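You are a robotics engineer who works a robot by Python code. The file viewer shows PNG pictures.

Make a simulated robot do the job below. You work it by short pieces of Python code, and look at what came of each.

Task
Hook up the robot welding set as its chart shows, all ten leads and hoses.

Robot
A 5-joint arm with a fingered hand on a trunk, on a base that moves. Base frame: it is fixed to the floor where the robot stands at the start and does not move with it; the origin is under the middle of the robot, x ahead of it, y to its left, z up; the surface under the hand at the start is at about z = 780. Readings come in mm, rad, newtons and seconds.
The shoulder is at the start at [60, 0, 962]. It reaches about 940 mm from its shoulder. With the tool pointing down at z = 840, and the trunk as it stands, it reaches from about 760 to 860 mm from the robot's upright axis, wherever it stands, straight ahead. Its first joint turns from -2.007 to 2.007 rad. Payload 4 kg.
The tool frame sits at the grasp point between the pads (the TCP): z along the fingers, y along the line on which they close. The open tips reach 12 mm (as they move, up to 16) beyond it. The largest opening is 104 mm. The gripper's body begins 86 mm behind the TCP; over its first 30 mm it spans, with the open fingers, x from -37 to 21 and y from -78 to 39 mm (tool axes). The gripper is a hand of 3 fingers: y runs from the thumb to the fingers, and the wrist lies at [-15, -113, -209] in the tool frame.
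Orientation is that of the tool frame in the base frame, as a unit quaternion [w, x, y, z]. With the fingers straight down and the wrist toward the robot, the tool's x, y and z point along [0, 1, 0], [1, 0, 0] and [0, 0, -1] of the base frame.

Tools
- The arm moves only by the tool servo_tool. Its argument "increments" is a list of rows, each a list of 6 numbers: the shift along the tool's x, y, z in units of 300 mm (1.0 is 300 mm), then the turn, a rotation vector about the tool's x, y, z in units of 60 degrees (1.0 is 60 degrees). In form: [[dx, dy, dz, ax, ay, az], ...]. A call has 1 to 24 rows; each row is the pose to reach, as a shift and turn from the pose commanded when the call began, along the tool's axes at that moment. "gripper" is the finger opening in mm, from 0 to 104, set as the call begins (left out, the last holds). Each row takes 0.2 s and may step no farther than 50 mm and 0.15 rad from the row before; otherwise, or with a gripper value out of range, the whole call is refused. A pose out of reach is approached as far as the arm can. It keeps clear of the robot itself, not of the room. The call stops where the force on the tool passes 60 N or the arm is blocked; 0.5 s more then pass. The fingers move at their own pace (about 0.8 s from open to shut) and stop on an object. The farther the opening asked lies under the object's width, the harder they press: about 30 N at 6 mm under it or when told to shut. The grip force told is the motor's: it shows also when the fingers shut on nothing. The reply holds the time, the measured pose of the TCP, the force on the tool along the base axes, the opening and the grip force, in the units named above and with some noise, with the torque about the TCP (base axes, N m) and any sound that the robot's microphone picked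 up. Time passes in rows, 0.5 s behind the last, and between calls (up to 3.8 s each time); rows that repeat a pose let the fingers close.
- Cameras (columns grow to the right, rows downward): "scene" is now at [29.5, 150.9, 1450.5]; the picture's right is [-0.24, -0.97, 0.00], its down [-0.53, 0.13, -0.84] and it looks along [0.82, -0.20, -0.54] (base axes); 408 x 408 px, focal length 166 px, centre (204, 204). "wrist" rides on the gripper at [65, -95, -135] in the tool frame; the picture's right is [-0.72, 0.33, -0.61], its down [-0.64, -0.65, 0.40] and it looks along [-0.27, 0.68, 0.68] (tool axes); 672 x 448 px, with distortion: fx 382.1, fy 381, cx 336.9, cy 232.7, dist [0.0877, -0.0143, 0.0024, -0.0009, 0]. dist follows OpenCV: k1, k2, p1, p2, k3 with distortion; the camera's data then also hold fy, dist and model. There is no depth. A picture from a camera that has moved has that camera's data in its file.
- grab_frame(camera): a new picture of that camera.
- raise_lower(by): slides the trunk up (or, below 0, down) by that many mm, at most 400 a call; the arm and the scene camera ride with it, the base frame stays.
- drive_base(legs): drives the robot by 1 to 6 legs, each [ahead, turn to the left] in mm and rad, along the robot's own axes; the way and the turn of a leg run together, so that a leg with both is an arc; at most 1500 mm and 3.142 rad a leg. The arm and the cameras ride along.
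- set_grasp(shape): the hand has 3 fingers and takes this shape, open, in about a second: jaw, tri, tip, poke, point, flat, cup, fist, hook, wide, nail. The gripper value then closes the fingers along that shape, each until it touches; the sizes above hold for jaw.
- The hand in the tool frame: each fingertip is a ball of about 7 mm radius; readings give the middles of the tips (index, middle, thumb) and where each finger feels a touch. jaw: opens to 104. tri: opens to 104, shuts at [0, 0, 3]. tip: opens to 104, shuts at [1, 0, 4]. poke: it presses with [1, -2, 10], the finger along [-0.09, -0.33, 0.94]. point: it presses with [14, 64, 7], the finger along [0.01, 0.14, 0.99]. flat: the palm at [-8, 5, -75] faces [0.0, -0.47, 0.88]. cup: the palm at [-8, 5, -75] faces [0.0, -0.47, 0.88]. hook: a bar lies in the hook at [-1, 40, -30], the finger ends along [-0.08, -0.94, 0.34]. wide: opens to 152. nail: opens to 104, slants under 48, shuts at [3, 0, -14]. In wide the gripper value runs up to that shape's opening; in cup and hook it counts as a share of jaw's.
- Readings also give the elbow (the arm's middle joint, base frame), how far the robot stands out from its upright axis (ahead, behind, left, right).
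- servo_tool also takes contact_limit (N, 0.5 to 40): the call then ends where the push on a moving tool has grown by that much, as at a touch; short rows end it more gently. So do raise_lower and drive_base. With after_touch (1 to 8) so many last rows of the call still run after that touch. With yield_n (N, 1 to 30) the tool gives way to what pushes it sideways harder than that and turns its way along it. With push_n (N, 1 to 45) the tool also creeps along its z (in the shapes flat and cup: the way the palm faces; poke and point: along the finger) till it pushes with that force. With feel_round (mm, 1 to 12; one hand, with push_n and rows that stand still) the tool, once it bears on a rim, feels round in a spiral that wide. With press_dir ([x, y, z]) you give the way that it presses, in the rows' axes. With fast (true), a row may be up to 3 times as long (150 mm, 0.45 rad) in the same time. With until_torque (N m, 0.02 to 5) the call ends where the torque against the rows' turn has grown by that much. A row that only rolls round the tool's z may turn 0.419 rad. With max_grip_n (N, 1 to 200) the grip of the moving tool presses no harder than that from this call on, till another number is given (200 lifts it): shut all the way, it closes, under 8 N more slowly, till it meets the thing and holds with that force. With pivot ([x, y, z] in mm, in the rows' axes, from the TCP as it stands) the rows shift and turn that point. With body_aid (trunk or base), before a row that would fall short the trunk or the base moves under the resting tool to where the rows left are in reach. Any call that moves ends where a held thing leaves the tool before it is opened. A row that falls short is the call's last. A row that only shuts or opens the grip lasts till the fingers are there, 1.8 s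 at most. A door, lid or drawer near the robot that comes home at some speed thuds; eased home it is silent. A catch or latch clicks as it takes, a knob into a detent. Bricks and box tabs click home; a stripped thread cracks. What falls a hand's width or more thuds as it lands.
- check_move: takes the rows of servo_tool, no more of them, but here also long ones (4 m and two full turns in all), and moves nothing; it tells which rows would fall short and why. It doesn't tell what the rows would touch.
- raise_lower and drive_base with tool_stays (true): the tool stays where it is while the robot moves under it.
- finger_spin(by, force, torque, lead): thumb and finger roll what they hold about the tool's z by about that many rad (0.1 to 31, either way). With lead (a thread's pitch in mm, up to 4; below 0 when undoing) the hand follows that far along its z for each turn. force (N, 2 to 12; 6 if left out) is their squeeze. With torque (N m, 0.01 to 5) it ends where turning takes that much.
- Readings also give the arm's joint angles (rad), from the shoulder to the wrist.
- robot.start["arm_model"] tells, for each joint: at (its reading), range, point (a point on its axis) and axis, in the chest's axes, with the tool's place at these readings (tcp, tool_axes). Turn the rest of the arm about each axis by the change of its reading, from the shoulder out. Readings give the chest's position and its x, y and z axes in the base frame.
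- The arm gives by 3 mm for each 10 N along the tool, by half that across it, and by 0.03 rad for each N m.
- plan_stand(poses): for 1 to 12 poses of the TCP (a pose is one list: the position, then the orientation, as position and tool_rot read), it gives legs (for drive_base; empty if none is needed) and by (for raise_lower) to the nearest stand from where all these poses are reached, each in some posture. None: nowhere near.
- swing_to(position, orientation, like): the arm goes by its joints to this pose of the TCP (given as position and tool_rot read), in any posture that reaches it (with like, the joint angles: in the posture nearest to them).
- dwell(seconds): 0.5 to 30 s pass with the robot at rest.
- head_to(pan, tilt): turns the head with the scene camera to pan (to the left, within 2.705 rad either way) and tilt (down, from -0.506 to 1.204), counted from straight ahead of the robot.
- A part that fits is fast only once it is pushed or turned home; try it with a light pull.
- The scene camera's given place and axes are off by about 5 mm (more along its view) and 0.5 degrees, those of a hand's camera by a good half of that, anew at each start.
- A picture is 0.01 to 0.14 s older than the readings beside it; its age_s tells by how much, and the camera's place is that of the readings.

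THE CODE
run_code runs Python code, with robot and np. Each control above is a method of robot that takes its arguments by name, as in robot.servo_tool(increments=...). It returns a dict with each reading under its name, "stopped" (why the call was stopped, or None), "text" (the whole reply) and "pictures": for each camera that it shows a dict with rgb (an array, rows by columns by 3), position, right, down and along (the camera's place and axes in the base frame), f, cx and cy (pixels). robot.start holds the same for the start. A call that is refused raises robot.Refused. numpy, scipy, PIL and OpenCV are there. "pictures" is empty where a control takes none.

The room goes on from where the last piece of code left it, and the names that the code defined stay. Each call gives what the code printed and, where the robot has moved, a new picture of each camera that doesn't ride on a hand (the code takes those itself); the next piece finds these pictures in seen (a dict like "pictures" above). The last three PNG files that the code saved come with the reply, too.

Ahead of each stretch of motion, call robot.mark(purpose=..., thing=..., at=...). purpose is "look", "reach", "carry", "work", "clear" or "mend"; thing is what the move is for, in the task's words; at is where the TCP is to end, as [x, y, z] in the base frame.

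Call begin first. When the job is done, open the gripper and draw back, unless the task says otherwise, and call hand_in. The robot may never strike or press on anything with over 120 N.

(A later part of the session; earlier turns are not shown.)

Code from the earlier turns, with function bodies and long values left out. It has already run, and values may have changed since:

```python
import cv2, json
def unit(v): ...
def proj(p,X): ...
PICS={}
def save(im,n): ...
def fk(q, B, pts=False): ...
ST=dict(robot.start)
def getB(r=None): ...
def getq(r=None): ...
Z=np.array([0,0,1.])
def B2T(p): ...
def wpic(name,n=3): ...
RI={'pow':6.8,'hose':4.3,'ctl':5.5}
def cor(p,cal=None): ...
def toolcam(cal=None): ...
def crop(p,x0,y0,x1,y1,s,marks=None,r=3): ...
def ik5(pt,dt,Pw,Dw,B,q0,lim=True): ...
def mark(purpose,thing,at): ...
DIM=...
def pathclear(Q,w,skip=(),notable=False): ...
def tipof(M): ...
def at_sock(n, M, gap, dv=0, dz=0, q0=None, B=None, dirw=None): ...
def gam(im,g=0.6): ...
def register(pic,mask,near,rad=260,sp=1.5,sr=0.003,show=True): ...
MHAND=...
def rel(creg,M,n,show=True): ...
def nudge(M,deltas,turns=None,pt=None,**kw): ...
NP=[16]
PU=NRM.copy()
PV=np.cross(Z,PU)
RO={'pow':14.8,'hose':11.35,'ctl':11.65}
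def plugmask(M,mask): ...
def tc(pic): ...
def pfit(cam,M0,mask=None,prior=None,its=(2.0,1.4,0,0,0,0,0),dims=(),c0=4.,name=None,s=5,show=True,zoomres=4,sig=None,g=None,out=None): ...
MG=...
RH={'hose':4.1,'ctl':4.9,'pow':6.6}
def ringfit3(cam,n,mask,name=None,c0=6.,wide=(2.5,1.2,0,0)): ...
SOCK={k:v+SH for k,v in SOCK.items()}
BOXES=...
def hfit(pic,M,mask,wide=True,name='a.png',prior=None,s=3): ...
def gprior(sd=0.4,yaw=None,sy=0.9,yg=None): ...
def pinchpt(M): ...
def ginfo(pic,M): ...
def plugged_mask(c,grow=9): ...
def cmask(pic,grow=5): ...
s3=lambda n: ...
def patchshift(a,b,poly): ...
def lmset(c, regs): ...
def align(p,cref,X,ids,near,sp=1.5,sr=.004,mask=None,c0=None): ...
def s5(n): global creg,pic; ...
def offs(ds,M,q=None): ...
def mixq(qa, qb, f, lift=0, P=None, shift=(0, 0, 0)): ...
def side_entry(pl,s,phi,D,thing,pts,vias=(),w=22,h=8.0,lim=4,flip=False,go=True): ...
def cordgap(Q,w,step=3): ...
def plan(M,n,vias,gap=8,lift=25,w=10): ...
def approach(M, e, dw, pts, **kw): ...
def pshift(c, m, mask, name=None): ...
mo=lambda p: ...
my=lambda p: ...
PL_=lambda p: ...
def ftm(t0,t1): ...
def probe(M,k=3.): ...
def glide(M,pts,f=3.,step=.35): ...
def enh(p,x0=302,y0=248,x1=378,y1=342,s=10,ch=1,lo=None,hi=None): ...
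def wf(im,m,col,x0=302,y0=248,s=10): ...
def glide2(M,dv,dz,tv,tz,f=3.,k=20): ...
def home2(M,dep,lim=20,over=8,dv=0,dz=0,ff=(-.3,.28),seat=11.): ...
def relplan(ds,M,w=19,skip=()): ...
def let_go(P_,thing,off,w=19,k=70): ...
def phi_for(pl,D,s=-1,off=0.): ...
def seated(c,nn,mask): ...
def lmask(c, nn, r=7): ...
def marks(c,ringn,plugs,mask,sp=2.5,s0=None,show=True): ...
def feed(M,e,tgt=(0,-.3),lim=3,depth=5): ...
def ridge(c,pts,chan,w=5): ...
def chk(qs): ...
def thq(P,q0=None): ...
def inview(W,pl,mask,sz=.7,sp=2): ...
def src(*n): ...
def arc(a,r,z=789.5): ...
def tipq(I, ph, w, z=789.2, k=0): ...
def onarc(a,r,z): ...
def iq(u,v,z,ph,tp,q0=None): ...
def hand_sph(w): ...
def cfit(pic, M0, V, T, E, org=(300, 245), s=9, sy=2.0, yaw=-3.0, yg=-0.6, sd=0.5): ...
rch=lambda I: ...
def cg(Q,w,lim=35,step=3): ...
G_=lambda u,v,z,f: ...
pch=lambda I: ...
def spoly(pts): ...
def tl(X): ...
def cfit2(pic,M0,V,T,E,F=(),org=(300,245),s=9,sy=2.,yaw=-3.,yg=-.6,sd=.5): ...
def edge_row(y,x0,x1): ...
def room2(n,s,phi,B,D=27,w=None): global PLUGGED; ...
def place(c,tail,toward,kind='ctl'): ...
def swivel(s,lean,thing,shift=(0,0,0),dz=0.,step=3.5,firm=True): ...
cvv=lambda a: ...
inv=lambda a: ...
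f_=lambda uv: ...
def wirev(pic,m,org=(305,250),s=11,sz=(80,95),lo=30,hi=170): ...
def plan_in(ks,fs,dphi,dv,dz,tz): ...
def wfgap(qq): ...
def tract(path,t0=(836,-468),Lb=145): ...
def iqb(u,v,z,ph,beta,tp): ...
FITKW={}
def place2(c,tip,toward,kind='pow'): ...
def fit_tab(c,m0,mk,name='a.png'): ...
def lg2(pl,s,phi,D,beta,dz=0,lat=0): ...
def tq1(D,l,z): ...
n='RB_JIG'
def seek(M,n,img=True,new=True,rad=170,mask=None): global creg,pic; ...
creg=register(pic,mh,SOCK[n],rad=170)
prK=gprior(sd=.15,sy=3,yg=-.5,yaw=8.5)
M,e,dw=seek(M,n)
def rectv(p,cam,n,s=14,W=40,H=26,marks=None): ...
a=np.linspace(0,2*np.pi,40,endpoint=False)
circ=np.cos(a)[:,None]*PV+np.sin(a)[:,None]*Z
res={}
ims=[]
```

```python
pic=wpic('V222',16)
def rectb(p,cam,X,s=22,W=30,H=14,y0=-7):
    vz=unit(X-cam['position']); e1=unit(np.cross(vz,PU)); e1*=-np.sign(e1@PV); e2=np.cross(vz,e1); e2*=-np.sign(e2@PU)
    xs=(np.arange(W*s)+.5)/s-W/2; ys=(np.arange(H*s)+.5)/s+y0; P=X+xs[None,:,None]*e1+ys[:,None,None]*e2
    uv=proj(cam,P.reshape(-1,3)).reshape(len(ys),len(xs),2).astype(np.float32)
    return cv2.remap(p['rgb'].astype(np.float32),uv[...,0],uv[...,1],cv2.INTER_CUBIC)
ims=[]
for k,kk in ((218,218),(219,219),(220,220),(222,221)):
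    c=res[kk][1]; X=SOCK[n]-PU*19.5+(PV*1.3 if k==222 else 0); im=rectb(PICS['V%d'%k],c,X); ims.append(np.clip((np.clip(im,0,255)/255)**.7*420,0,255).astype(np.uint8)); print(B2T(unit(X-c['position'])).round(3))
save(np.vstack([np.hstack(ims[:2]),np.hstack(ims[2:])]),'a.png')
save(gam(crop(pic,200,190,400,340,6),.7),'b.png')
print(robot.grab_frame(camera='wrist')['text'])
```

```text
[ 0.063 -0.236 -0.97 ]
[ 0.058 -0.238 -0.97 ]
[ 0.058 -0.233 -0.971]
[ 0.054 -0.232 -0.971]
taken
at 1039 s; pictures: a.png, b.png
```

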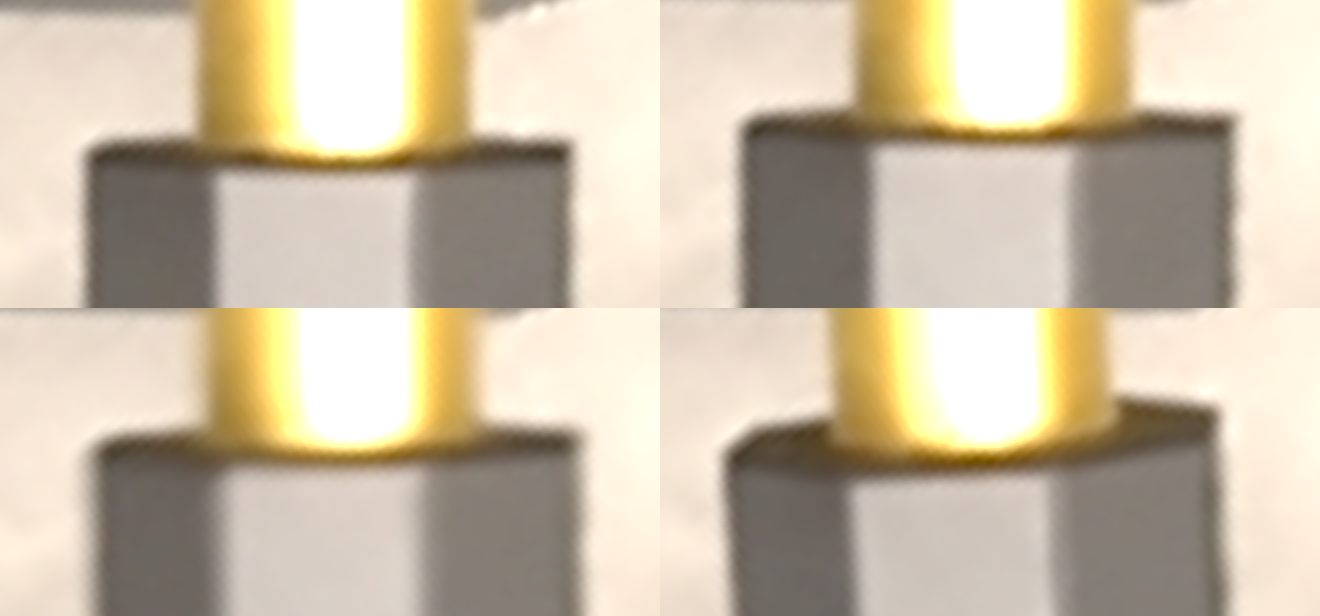

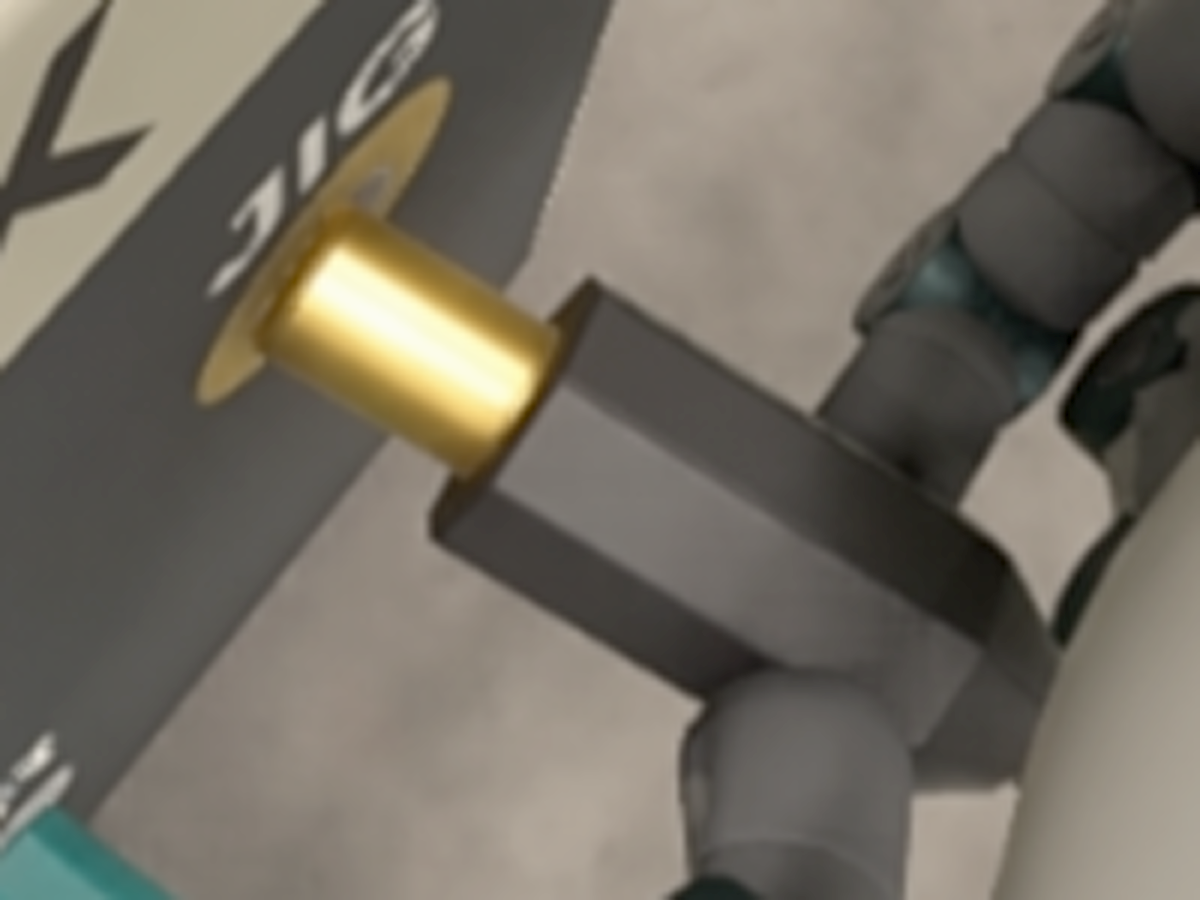

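```python
import inspect
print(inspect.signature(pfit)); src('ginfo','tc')
prK=gprior(sd=.3,sy=8,yg=-.5,yaw=0)
M2=res[221][0]
for Dp,Lp in ((11.55,17.5),(12.0,18.),(12.4,18.),(12.4,18.5),(12.8,18.5)):
    m=(M2[0],M2[1],M2[2],dict(M2[3],Dp=Dp,Lp=Lp))+tuple(M2[4:])
    m=hfit(pic,m,MG,wide=False,prior=prK,s=3,name='a.png' if Dp==12.4 and Lp==18. else None); rel(res[221][1],m,n)
```

```text
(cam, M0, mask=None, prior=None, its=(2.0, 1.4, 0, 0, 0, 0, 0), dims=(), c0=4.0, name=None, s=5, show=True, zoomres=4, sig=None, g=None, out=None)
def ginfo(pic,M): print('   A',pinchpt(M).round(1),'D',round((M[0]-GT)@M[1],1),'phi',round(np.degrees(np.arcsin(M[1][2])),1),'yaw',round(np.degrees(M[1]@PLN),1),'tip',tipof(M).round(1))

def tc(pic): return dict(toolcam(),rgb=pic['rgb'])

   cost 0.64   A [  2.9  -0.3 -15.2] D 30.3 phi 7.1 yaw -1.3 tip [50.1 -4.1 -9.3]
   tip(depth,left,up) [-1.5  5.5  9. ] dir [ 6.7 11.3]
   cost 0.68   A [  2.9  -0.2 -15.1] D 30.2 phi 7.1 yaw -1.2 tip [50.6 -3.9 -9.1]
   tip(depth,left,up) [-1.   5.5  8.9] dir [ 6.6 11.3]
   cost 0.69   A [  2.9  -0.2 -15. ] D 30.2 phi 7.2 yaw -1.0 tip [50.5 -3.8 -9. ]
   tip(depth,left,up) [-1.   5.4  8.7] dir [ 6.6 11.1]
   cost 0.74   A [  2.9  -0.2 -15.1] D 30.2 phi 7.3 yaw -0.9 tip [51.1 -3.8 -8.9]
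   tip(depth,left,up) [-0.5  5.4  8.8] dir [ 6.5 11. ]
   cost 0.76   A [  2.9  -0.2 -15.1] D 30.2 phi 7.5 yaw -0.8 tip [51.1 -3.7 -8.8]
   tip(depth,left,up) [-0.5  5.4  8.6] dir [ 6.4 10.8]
at 1039 s; pictures: a.png
```

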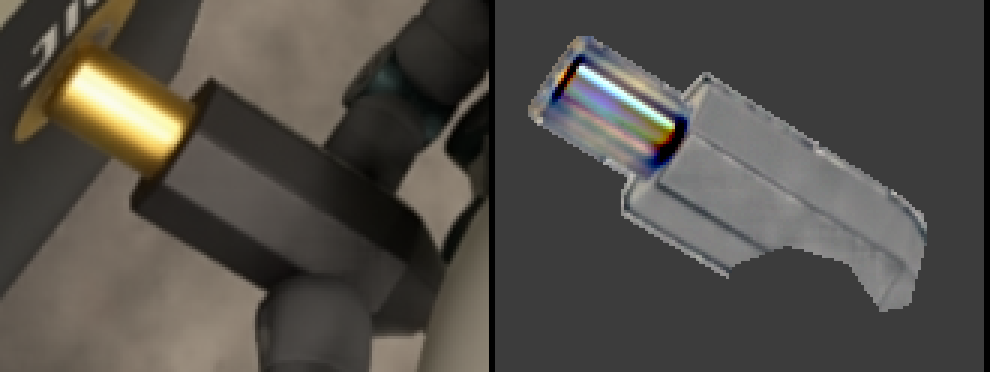

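```python
M=(M2[0],M2[1],M2[2],dict(M2[3],Dp=11.7,Lp=17.9))+tuple(M2[4:])
M=hfit(pic,M,MG,wide=False,prior=prK,s=3,name=None); p_,R_,e=rel(res[221][1],M,n); d=R_@M[1]; dw=np.degrees([d@PV,d[2]])
B=getB(); q=getq(); p0,R0=fk(q,B); pt=tipof(M); t0=p0+R0@pt; d0=R0@M[1]; d1=unit(d0-PV*np.radians(dw[0])-Z*np.radians(dw[1]))
for dep in (-4,0,10,18,24):
    dl=np.array([dep,0,0])-e; q1,er=ik5(pt,M[1],t0+PU*dl[0]+PV*dl[1]+Z*dl[2],d1,B,q); print(dep,q1.round(2),round(er,2))
print([(j['range']) for j in robot.start['arm_model']['joints']] if 'joints' in robot.start['arm_model'] else robot.start['arm_model'])
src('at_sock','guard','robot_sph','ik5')
```

```text
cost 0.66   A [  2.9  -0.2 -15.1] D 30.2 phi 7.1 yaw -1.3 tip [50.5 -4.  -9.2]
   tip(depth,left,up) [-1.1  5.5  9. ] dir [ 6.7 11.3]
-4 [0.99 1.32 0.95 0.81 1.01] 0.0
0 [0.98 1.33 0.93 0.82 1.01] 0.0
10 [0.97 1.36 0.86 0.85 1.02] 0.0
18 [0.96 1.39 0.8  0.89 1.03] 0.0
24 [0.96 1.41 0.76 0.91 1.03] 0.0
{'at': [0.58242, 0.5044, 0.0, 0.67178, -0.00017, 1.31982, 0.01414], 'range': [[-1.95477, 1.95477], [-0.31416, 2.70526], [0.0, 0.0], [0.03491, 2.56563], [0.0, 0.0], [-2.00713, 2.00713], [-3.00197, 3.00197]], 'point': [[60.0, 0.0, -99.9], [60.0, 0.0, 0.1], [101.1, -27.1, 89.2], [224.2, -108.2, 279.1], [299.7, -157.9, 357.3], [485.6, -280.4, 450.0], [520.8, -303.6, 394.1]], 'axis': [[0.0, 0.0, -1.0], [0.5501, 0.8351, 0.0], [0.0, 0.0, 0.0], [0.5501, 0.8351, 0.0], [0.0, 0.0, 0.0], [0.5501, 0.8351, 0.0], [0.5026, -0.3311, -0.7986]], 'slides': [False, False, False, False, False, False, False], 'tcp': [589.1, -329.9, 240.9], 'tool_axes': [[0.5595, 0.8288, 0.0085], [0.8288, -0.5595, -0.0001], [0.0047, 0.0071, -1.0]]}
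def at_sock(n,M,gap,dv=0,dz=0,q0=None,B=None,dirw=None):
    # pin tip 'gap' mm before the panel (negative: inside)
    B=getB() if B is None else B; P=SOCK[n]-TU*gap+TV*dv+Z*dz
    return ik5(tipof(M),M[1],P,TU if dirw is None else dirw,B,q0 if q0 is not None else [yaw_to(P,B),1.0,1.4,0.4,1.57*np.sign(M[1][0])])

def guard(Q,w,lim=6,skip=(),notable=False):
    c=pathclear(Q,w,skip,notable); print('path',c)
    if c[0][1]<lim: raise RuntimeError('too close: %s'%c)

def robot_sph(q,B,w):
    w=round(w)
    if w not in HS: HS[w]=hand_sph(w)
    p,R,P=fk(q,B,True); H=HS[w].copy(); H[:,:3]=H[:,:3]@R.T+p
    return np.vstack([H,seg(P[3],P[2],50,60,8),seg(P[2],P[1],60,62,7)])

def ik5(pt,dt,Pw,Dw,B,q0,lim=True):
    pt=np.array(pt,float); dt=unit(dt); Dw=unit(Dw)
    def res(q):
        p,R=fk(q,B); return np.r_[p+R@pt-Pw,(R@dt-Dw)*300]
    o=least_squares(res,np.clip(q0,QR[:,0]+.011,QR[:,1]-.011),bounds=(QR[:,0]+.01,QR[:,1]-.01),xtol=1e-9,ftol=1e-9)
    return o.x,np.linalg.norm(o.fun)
at 1039 s; pictures: none, as the robot has not moved
```

```python
Q=[]
for dep,f in ((-1.1,0),(-5,.15),(-7,.5),(-6,1),(0,1),(10,1),(18,1),(22,1)):
    dl=np.array([dep,e[1]*(1-f),e[2]*(1-f)])-e; q1,er=ik5(pt,M[1],t0+PU*dl[0]+PV*dl[1]+Z*dl[2],unit(d0+(d1-d0)*f),B,q); Q.append(q1)
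    pp,RR=fk(q1,B); print(dep,f,q1.round(2),pathclear([q1],14,(),False),'cam',B2T(pp+RR@np.array([65,-95,-135])).round(0),'z',B2T(RR[:,2]).round(2),'y',B2T(RR[:,1]).round(2))
print(BOXES)
```

```text
-1.1 0 [0.98 1.19 1.29 0.3  0.91] [('RB', 35.1, (6, 0)), ('RB_BUS', 37.7, (27, 0)), ('chart', 63.7, (54, 0))] cam [ 852. -658. 1075.] z [ 0.25  0.41 -0.88] y [ 0.11 -0.91 -0.39]
-5 0.15 [0.99 1.19 1.26 0.37 0.92] [('RB', 39.6, (6, 0)), ('RB_BUS', 39.6, (27, 0)), ('chart', 61.9, (54, 0))] cam [ 853. -663. 1076.] z [ 0.23  0.43 -0.87] y [ 0.09 -0.9  -0.42]
-7 0.5 [0.99 1.23 1.16 0.55 0.95] [('RB_BUS', 41.8, (27, 0)), ('RB', 42.1, (11, 0)), ('chart', 50.6, (54, 0))] cam [ 864. -676. 1075.] z [ 0.18  0.49 -0.85] y [ 0.02 -0.87 -0.49]
-6 1 [0.99 1.31 0.96 0.8  1.  ] [('chart', 32.5, (54, 0)), ('RB', 41.2, (11, 0)), ('RB_BUS', 43.7, (27, 0))] cam [ 881. -693. 1072.] z [ 0.12  0.56 -0.82] y [-0.08 -0.82 -0.57]
0 1 [0.98 1.33 0.93 0.82 1.01] [('chart', 26.9, (54, 0)), ('RB', 35.2, (11, 0)), ('RB_BUS', 42.6, (27, 0))] cam [ 887. -694. 1072.] z [ 0.12  0.56 -0.82] y [-0.08 -0.82 -0.57]
10 1 [0.97 1.36 0.86 0.85 1.02] [('chart', 17.7, (54, 0)), ('RB', 25.3, (11, 0)), ('RB_BUS', 42.0, (27, 0))] cam [ 897. -694. 1072.] z [ 0.12  0.56 -0.82] y [-0.08 -0.82 -0.57]
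18 1 [0.96 1.39 0.8  0.89 1.03] [('chart', 10.6, (54, 0)), ('RB', 17.5, (11, 0)), ('RB_BUS', 42.1, (27, 0))] cam [ 905. -694. 1072.] z [ 0.12  0.56 -0.82] y [-0.08 -0.82 -0.57]
22 1 [0.96 1.4  0.77 0.9  1.03] [('chart', 7.2, (54, 0)), ('RB', 13.6, (11, 0)), ('RB_BUS', 42.1, (27, 0))] cam [ 909. -694. 1072.] z [ 0.12  0.56 -0.82] y [-0.08 -0.82 -0.57]
{'PS': ((881.2, 1150), (-185, 92), (780, 1132)), 'WF': ((881.2, 1150), (-490, -200), (780, 1004)), 'RB': ((881.2, 1150), (-742, -508), (780, 1004)), 'table': ((440, 1200), (-858, 192), (745, 780))}
at 1039 s; pictures: none, as the robot has not moved
```

```python
for k in (215,216,217,218,219,220):
    p=PICS['V%d'%k]; m=hfit(p,M,MG,wide=True,prior=prK,s=3,name='b.png' if k==218 else None)
    if k in res: rel(res[k][1],m,n)
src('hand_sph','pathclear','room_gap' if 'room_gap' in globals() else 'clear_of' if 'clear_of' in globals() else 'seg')
```

```text
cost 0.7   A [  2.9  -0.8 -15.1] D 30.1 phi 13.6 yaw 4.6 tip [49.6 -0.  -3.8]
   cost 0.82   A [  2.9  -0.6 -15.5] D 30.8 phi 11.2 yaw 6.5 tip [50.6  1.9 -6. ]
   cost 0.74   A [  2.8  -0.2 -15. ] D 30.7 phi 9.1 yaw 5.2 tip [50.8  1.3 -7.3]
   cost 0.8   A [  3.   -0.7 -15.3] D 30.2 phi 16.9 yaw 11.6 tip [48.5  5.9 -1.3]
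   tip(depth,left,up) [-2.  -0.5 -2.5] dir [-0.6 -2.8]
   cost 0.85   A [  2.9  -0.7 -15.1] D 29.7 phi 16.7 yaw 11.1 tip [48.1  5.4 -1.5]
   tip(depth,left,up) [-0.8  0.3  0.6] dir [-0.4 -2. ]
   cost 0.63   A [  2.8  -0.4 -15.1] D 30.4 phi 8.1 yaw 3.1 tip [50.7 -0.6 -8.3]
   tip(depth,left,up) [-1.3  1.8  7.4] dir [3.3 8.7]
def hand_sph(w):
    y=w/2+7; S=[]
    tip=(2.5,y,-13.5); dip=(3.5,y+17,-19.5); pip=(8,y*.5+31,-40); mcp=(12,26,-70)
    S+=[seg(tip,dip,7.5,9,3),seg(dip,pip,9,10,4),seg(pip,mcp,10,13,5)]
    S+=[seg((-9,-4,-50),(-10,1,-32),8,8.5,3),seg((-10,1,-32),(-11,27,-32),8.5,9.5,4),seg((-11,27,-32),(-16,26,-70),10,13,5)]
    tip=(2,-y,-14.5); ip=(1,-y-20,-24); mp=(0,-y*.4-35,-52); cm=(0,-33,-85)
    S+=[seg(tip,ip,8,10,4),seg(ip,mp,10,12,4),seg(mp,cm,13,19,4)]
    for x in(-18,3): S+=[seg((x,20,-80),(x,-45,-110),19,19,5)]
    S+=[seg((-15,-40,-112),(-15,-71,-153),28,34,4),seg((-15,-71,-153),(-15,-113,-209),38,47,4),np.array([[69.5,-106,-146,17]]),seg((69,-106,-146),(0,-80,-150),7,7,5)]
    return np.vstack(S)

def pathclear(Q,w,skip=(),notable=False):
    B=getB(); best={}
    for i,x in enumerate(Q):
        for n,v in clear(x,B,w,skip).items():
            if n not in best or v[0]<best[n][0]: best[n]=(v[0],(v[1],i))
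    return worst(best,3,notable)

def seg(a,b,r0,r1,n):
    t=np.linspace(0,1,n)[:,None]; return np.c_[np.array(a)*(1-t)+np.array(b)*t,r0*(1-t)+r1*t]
at 1039 s; pictures: b.png
```

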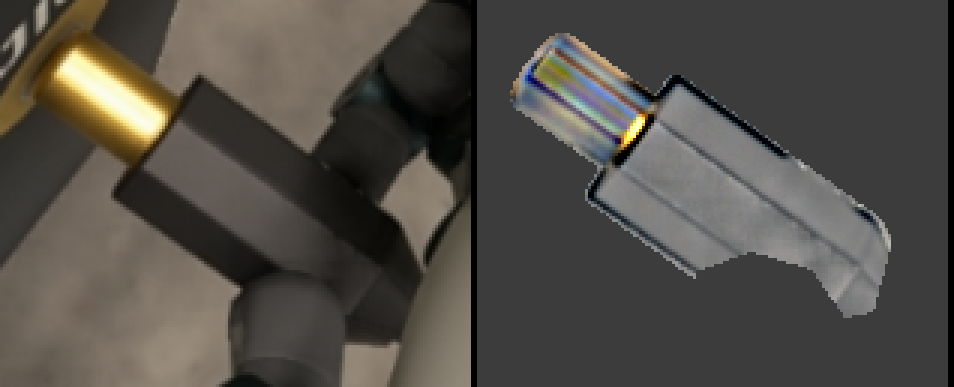

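```python
def tilt(M,a):
    from scipy.spatial.transform import Rotation as Ro
    A=pinchpt(M); ray=unit(M[0]-toolcam()['position']); ax=unit(np.cross(M[1],ray)); Rr=Ro.from_rotvec(ax*np.radians(a)).as_matrix()
    return (A+Rr@(M[0]-A),Rr@M[1],Rr@M[2],M[3])+tuple(M[4:])
def hfit2(pic,M,mask,prior,name='a.png',As=(-6,-3,0,3,6)):
    best=[]
    for a in As:
        m=tilt(M,a)
        m,c=pfit(tc(pic),m,mask,prior=prior,its=(1.4,1,0,0,0,0,0,0,0,0),show=False); best.append((c,m)); print('   start',a,'cost',round(c,3),end=''); ginfo(pic,m)
    best.sort(key=lambda x:x[0]); return hfit(pic,best[0][1],mask,wide=False,prior=prior,name=name)
print(len(M),[np.shape(x) for x in M[:3]])
M220=hfit(PICS['V220'],M,MG,wide=True,prior=prK,name=None)
for k in (218,219):
    m=hfit2(PICS['V%d'%k],M220,MG,prK,name='a.png' if k==218 else 'b.png',As=(-3,0,3)); rel(res[k][1],m,n)
for dep in (-4,0,10,18,22):
    q1,er=at_sock(n,M220,-dep,q0=getq()); print(dep,q1.round(2),round(er,2),pathclear([q1],14))
```

```text
4 [(3,), (3,), (3,)]
   cost 0.63   A [  2.8  -0.4 -15.1] D 30.4 phi 8.1 yaw 3.1 tip [50.7 -0.6 -8.3]
   start -3 cost 0.747   A [  2.8  -0.2 -15. ] D 30.7 phi 8.6 yaw 4.6 tip [50.9  0.8 -7.7]
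   start 0 cost 0.747   A [  2.8  -0.3 -15.1] D 30.7 phi 9.1 yaw 5.0 tip [50.8  1.1 -7.4]
   start 3 cost 0.749   A [  2.8  -0.3 -15.1] D 30.7 phi 9.2 yaw 5.1 tip [50.8  1.1 -7.3]
   cost 0.74   A [  2.8  -0.3 -15.1] D 30.7 phi 9.1 yaw 5.1 tip [50.8  1.1 -7.4]
   tip(depth,left,up) [-1.8  1.4  5.4] dir [2.  6.9]
   start -3 cost 0.782   A [  2.8  -0.2 -14.8] D 30.1 phi 9.1 yaw 4.7 tip [50.2  0.9 -7.2]
   start 0 cost 0.782   A [  2.8  -0.2 -14.8] D 30.1 phi 9.2 yaw 4.8 tip [50.2  0.9 -7.2]
   start 3 cost 0.782   A [  2.8  -0.3 -14.9] D 30.2 phi 9.6 yaw 5.2 tip [50.2  1.2 -6.9]
   cost 0.78   A [  2.8  -0.2 -14.8] D 30.1 phi 9.1 yaw 4.8 tip [50.2  0.9 -7.2]
   tip(depth,left,up) [-0.8  2.1  8. ] dir [2.1 7.4]
-4 [0.99 1.27 1.06 0.67 0.96] 0.0 [('RB', 38.4, (11, 0)), ('chart', 39.9, (54, 0)), ('RB_BUS', 43.4, (27, 0))]
0 [0.98 1.28 1.04 0.68 0.96] 0.0 [('RB', 34.4, (11, 0)), ('chart', 36.1, (54, 0)), ('RB_BUS', 42.6, (27, 0))]
10 [0.97 1.31 0.98 0.71 0.97] 0.0 [('RB', 24.5, (11, 0)), ('chart', 26.4, (54, 0)), ('RB_BUS', 41.7, (27, 0))]
18 [0.97 1.33 0.93 0.74 0.98] 0.0 [('RB', 16.7, (11, 0)), ('chart', 18.7, (54, 0)), ('RB_BUS', 41.7, (27, 0))]
22 [0.96 1.34 0.9  0.76 0.98] 0.0 [('RB', 12.8, (11, 0)), ('chart', 14.9, (54, 0)), ('RB_BUS', 41.7, (27, 0))]
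at 1039 s; pictures: a.png, b.png
```

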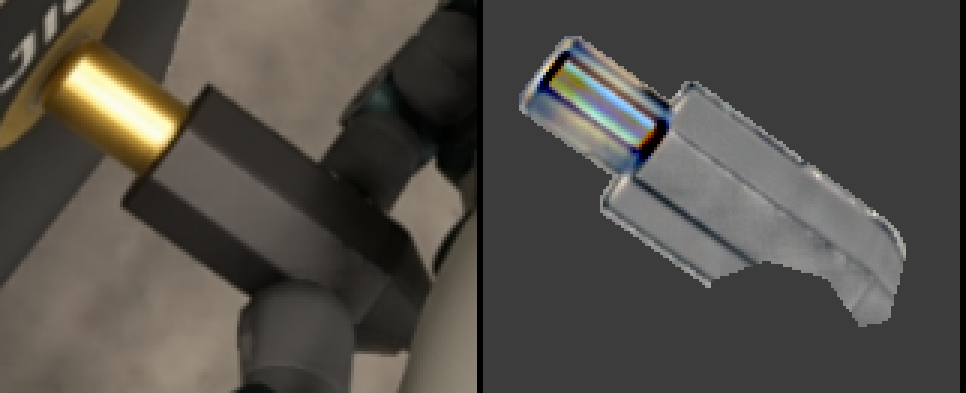

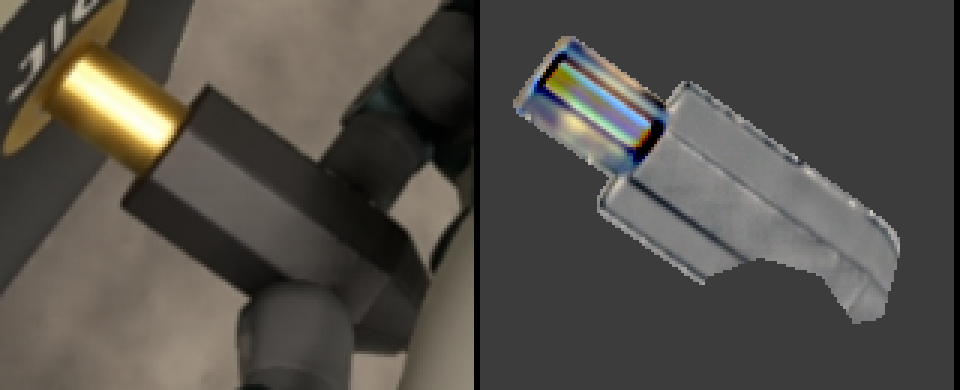

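```python
mark('mend','black plug: square it before RB_JIG',SOCK[n]-PU*55)
M=M220; p_,R_,e=rel(res[221][1],M,n); d=R_@M[1]; dw=np.degrees([d@PV,d[2]])
r=approach(M,e,dw,[(-5,e[1]*.85,e[2]*.85),(-7,e[1]*.4,e[2]*.4),(-5,0,0)],step=4)
M,e,dw=seek(M,n); print(e,dw)
im,to=rectv(pic,creg,n,s=14,W=44,H=40); save(gam(im,.7),'c.png')
```

```text
tip(depth,left,up) [-0.4  2.8  6.9] dir [3.2 8.7]
t 1041.0 stop None T [ 827.6 -688.3  904.5] F [ 0.9  0.3 -2.2] w 13.5 ff 29.9 q [0.99 1.26 1.06 0.67 0.95]
    touch: [[4.0, 10.8, -12.7], -, [2.7, -9.7, -15.0]]
   cost 0.76   A [  2.8  -0.4 -15.2] D 31.0 phi 5.8 yaw 0.0 tip [ 51.4  -3.1 -10.3]
reg [-0.9 -1.9 -0.2] [-0.04 -0.14 -0.06] sd [0.  0.  0.1] 4917 6.7
   tip(depth,left,up) [-4.7  0.8  5.9] dir [1.1 3.5]
   tip(depth,left,up) [-4.7  0.8  5.9] dir [1.1 3.5]
   ray [ 0.04 -0.08 -1.  ]
[-4.659  0.804  5.932] [1.123 3.541]
at 1041 s; pictures: scene, a.png, c.png
```

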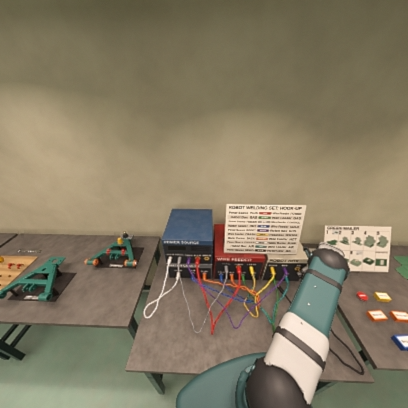

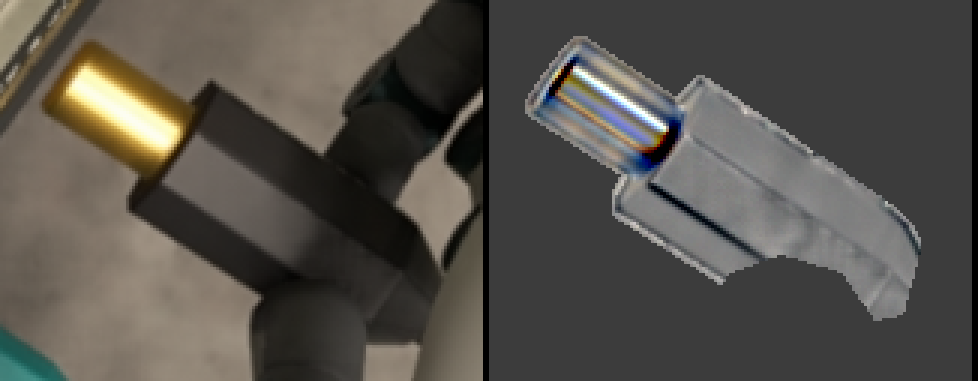

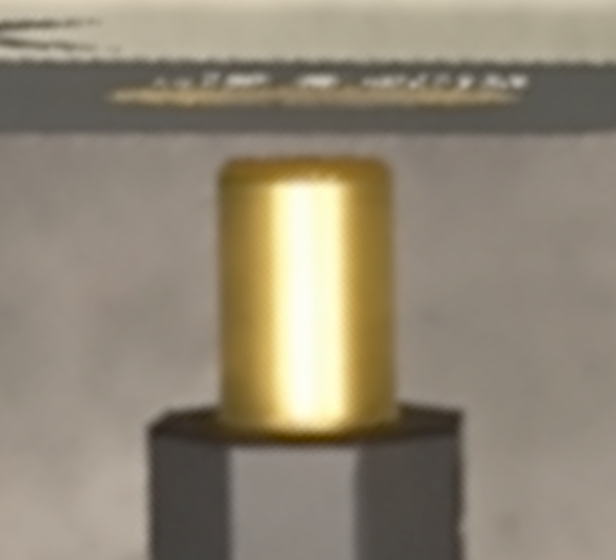

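```python
mark('carry','black plug into RB_JIG',SOCK[n]-PU*50)
r=approach(M,e,np.zeros(2),[(-4.2,.3,2.5),(-2.6,0,.6)],step=3)
M,e,dw=seek(M,n); print(e,dw)
im,to=rectv(pic,creg,n,s=14,W=44,H=40); save(gam(im,.7),'c.png'); rel(cor(pic),M,n)
```

```text
t 1042.0 stop None T [ 830.4 -689.   900. ] F [ 0.3 -1.  -1.2] w 13.6 ff 30.0 q [0.98 1.28 1.04 0.67 0.96]
    touch: [[4.3, 10.4, -13.4], -, [3.0, -9.4, -14.9]]
   cost 0.68   A [  2.8  -0.5 -15.2] D 31.0 phi 5.8 yaw 1.4 tip [ 51.4  -2.  -10.3]
reg [-0.  -2.6  2.1] [ 0.19 -0.01 -0.19] sd [0.  0.1 0.2] 4166 7.5
   tip(depth,left,up) [-2.  -0.7  1. ] dir [0.  2.7]
   tip(depth,left,up) [-2.  -0.7  1. ] dir [0.  2.7]
   ray [ 0.02 -0.08 -1.  ]
[-2.015 -0.658  1.038] [0.004 2.737]
   tip(depth,left,up) [-2.   1.9 -1.1] dir [0.2 2.7]
at 1042 s; pictures: scene, a.png, c.png
```

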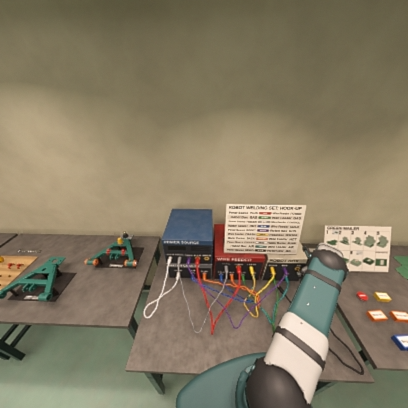

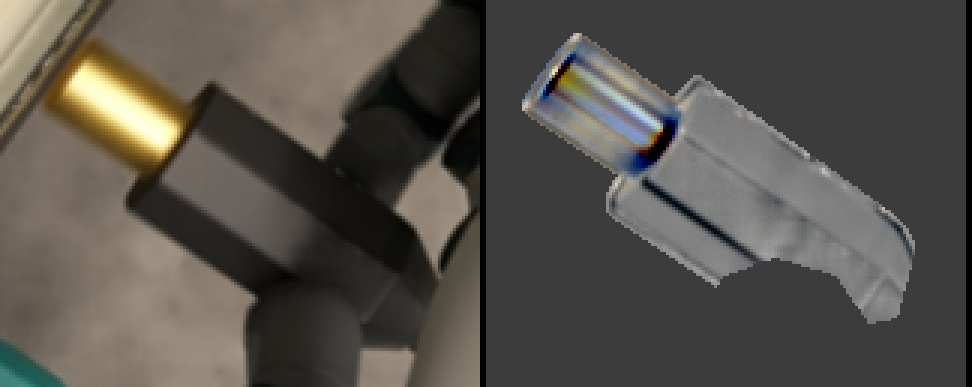

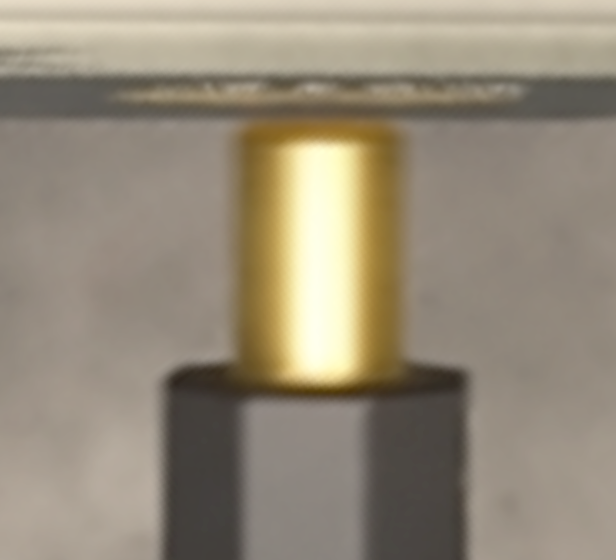

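```python
mark('work','black plug into RB_JIG',SOCK[n]-PU*30)
e=np.array([-2.0,-.7,0.])
r=feed(M,e,(-.1,.2),lim=3,depth=7)
NP[0]+=1; pic=wpic('V%d'%NP[0],6); M=hfit(pic,M,MG,wide=False,prior=prK); rel(cor(pic),M,n)
save(gam(crop(pic,150,140,420,350,4),.7),'c.png')
```

```text
t 1044.5 stop stopped in row 9: the force on the tool changed by as much a T [ 831.7 -688.4  899.8] F [-1.6 -0.2 -1.5] w 14.2 ff 29.9 q [0.98 1.29 1.03 0.68 0.96]
    touch: [[3.1, 10.9, -13.8], -, [4.0, -9.5, -15.1]]
   cost 0.81   A [  2.8  -0.4 -15.2] D 30.8 phi 6.5 yaw 4.3 tip [51.2  0.5 -9.7]
   tip(depth,left,up) [-1.2 -1.8 -2.7] dir [-2.   0.7]
at 1045 s; pictures: scene, a.png, c.png
```

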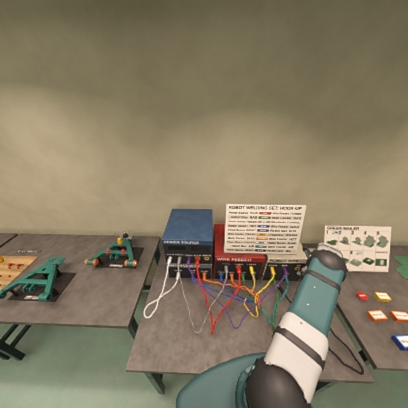

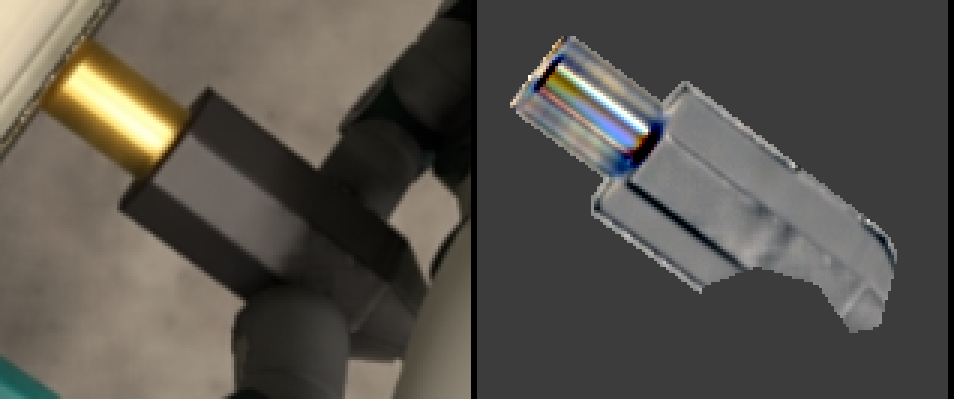

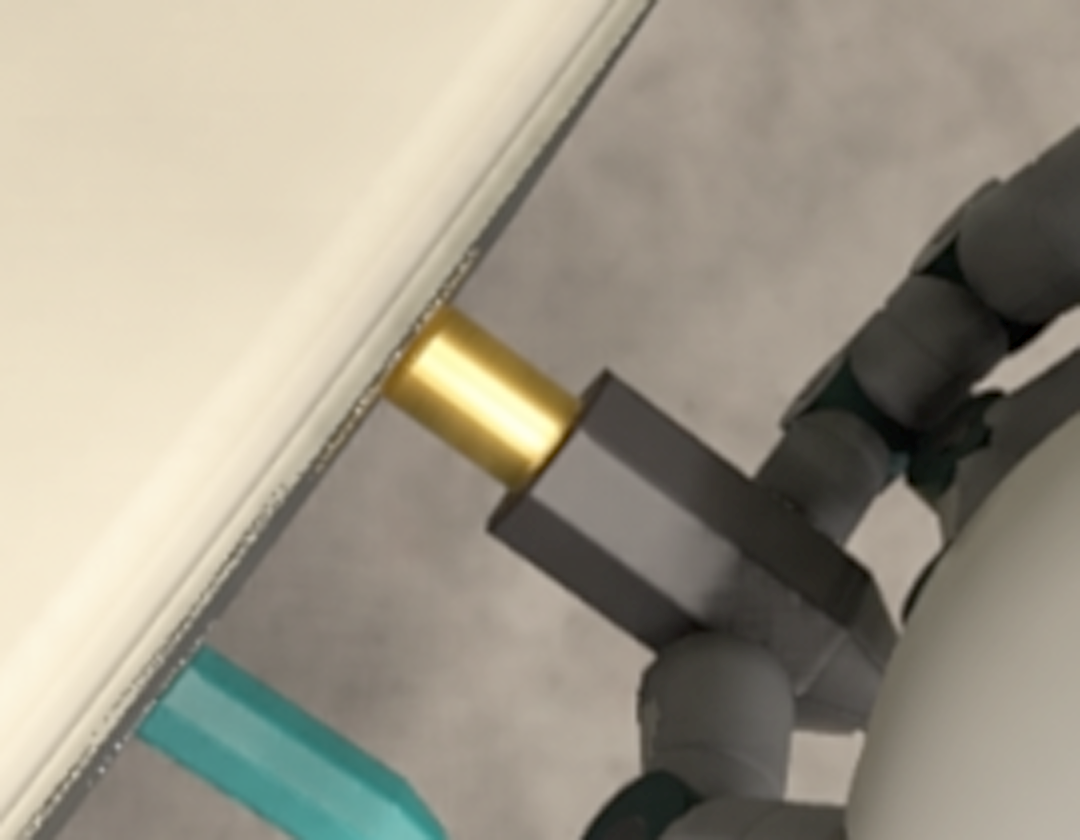

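```python
r=nudge(M,[(-1.0,0,.3),(-1.8,.2,1.6),(-1.8,.3,2.2),(-1.8,.3,2.2)])
def seek2(M):
    global pic,creg
    NP[0]+=1; pic=wpic('V%d'%NP[0],10); M=hfit(pic,M,MG,wide=False,prior=prK); c0=cor(pic); print('FK',end=''); rel(c0,M,n)
    mh=plugmask(M,MG*MHAND)*cmask(pic)*plugged_mask(c0); creg=register(pic,mh,SOCK[n],rad=170,show=True); print('reg',end=''); p,R,e=rel(creg,M,n)
    im,to=rectv(pic,creg,n,s=18,W=44,H=36); im=gam(im,.7); cv2.line(im,(22*18,0),(22*18,60),(255,0,0),1); save(im,'c.png'); d=R@M[1]
    return M,e,np.degrees([d@PV,d[2]])
M,e,dw=seek2(M)
```

```text
t 1045.4 stop None T [ 832.2 -688.   901.6] F [ 0.5 -0.2 -1.2] w 14.2 ff 30.1 q [0.98 1.28 1.04 0.68 0.96]
    touch: [[3.0, 11.4, -14.2], -, [4.6, -10.5, -14.9]]
   cost 0.81   A [  2.8  -0.4 -15.2] D 31.0 phi 6.6 yaw 4.9 tip [51.4  0.9 -9.6]
FK   tip(depth,left,up) [-0.9 -2.  -2.8] dir [-2.3  0.2]
reg [ 0.3 -0.3 -0.1] [ 0.15  0.02 -0.15] sd [0.  0.  0.1] 3666 8.6
reg   tip(depth,left,up) [-0.5 -2.2 -2.9] dir [-2.5  0.3]
at 1045 s; pictures: scene, a.png, c.png
```

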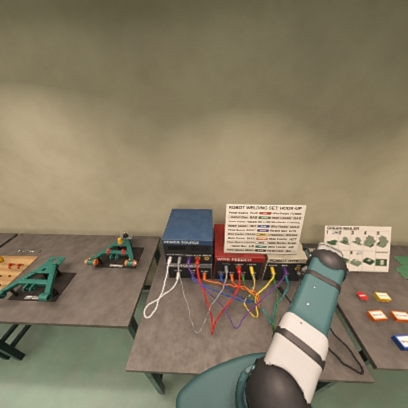

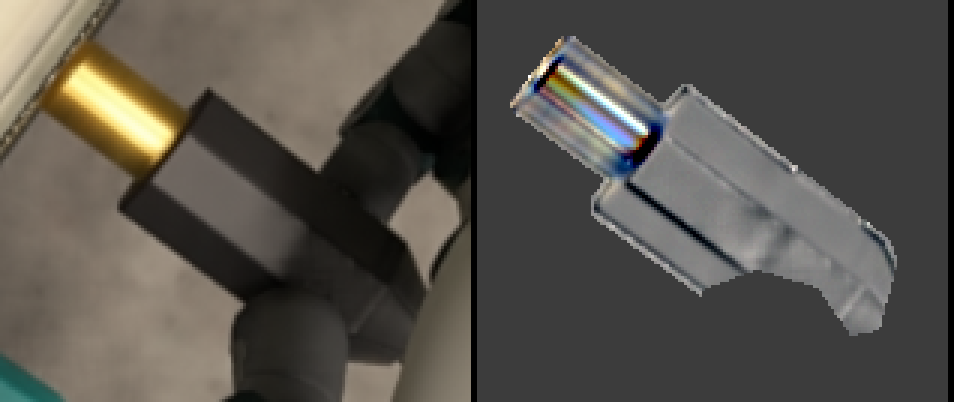

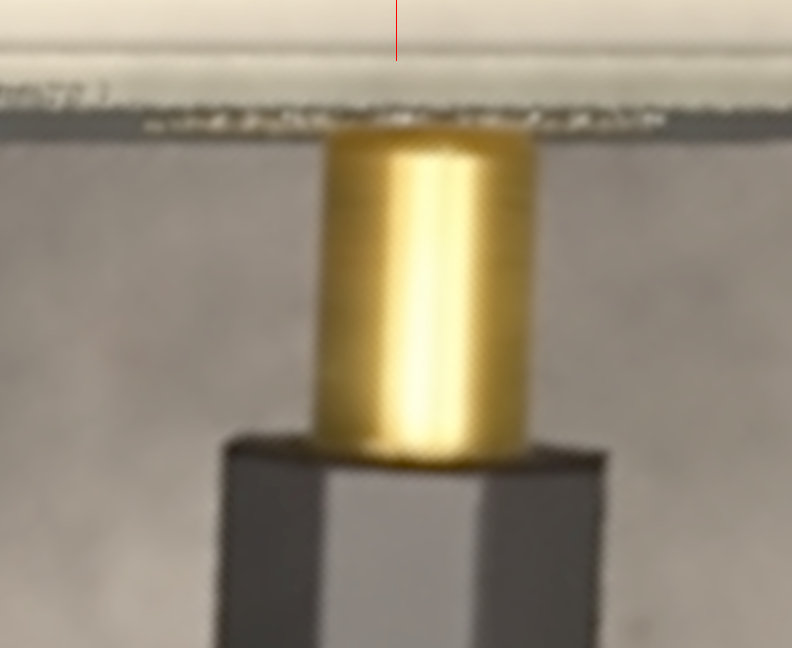

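```python
r=nudge(M,[(-.8,.6,1.),(-1.4,1.6,2.4),(-1.4,2.2,3.4),(-1.4,2.2,3.4),(-1.4,2.2,3.4)])
```

```text
t 1046.5 stop None T [ 829.2 -686.1  905.3] F [-0.9 -0.  -1.2] w 14.2 ff 30.3 q [0.98 1.26 1.07 0.67 0.96]
    touch: [[2.7, 11.1, -13.2], -, [4.1, -10.0, -15.5]]
at 1047 s; pictures: scene
```

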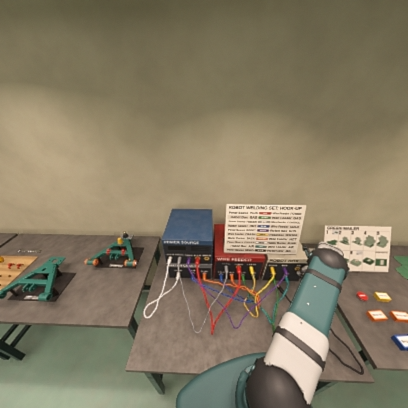

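```python
M,e,dw=seek2(M)
```

```text
cost 0.85   A [  2.8  -0.4 -15. ] D 30.9 phi 6.6 yaw 4.1 tip [51.3  0.3 -9.5]
FK   tip(depth,left,up) [-3.1  1.7  1.1] dir [-1.8  0.8]
reg [-0.6 -0.8  1.5] [-0.02  1.27 -0.68] sd [0.  0.  0.1] 4733 12.8
reg   tip(depth,left,up) [-3.6  1.   2.7] dir [-2.5 -0.5]
at 1047 s; pictures: a.png, c.png
```

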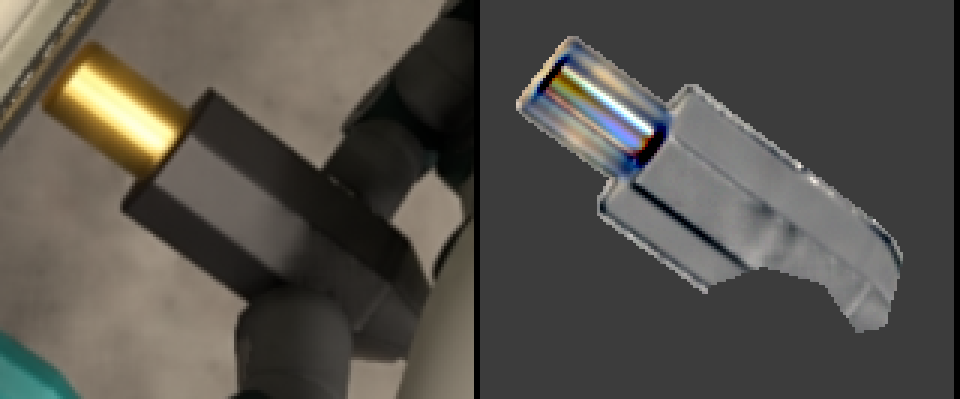

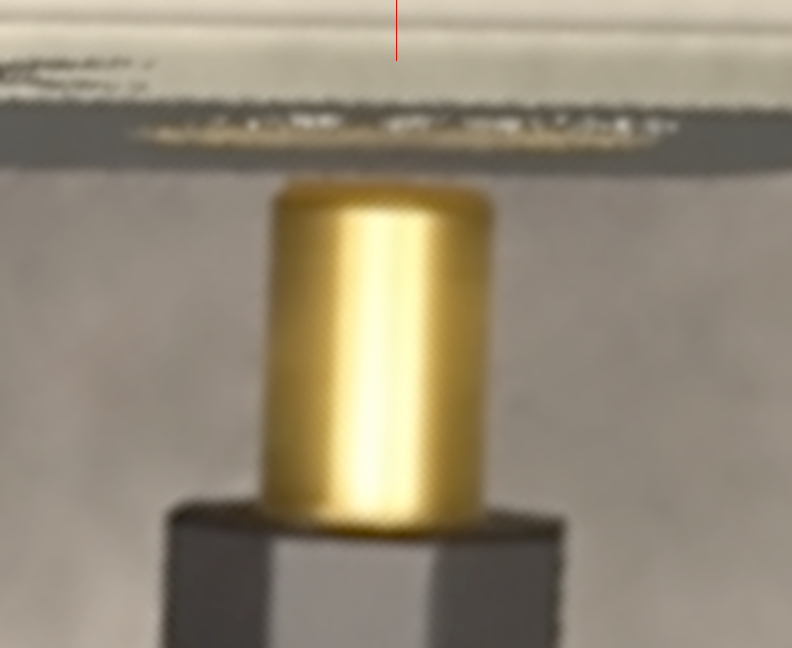

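```python
e=np.array([-2.6,.7,1.1])
r=feed(M,e,(-.1,1.1),lim=3,depth=7)
```

```text
t 1049.8 stop stopped in row 13: the force on the tool changed by as much  T [ 836.1 -685.5  903.6] F [-1.  -1.5 -1.5] w 14.2 ff 29.6 q [0.97 1.29 1.02 0.69 0.96]
    touch: [[3.1, 10.4, -13.6], -, [3.8, -10.4, -14.9]]
at 1050 s; pictures: scene
```

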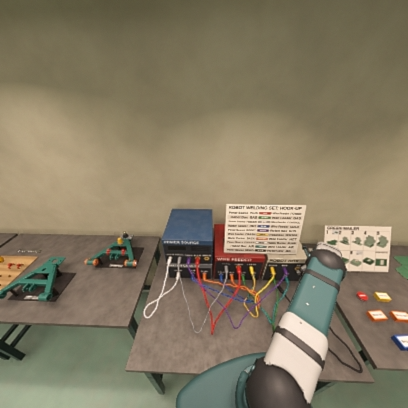

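```python
NP[0]+=1; pic=wpic('V%d'%NP[0],8); save(gam(crop(pic,150,140,420,350,4),.7),'c.png')
mk=MG*1
M_=hfit(pic,M,MG,wide=False,prior=prK); rel(cor(pic),M_,n)
```

```text
cost 1.35   A [  2.8  -0.2 -14.9] D 30.6 phi 9.9 yaw 6.2 tip [50.5  2.1 -6.6]
   tip(depth,left,up) [ 5.2  0.4 -2.5] dir [-1.6 -3.2]
at 1050 s; pictures: c.png, a.png
```

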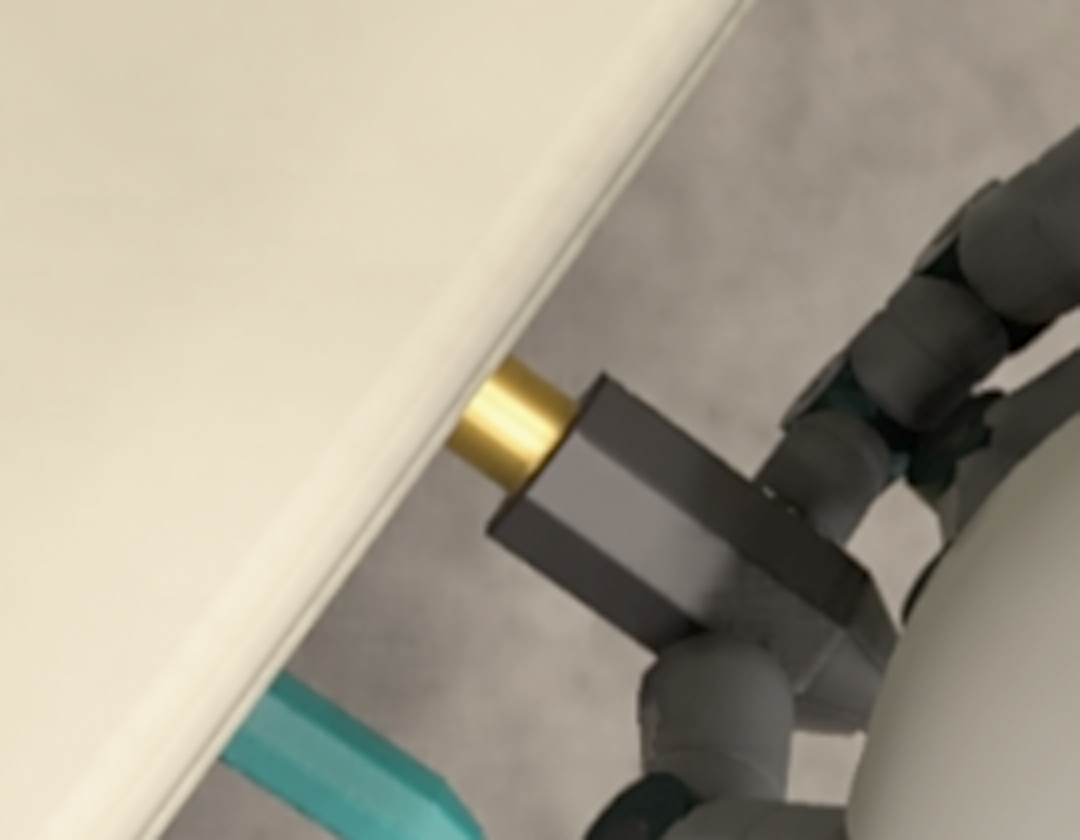

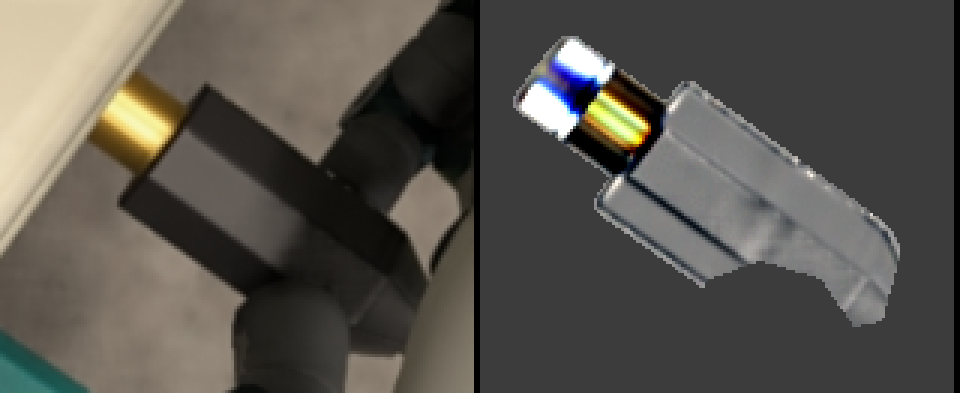

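```python
print(pathclear(offs([(12,-1,0),(18,-1,0)],M),14))
r=home2(M,5.3,lim=20,over=5.5,dv=-1.2,dz=0,ff=(0,.03))
```

```text
[('RB', 11.0, (11, 1)), ('chart', 13.6, (54, 1)), ('RB_BUS', 39.9, (27, 0))]
t 1052.1 stop None T [ 851.3 -686.6  903.7] F [-13.1  -2.9  -5. ] w 14.2 ff 29.4 q [0.96 1.34 0.91 0.76 0.98]
    touch: [[2.2, 11.0, -12.6], -, [1.4, -10.2, -15.4]]
    heard: snap
snap [ 0.05 -0.14 -0.18]
at 1052 s; pictures: scene
```

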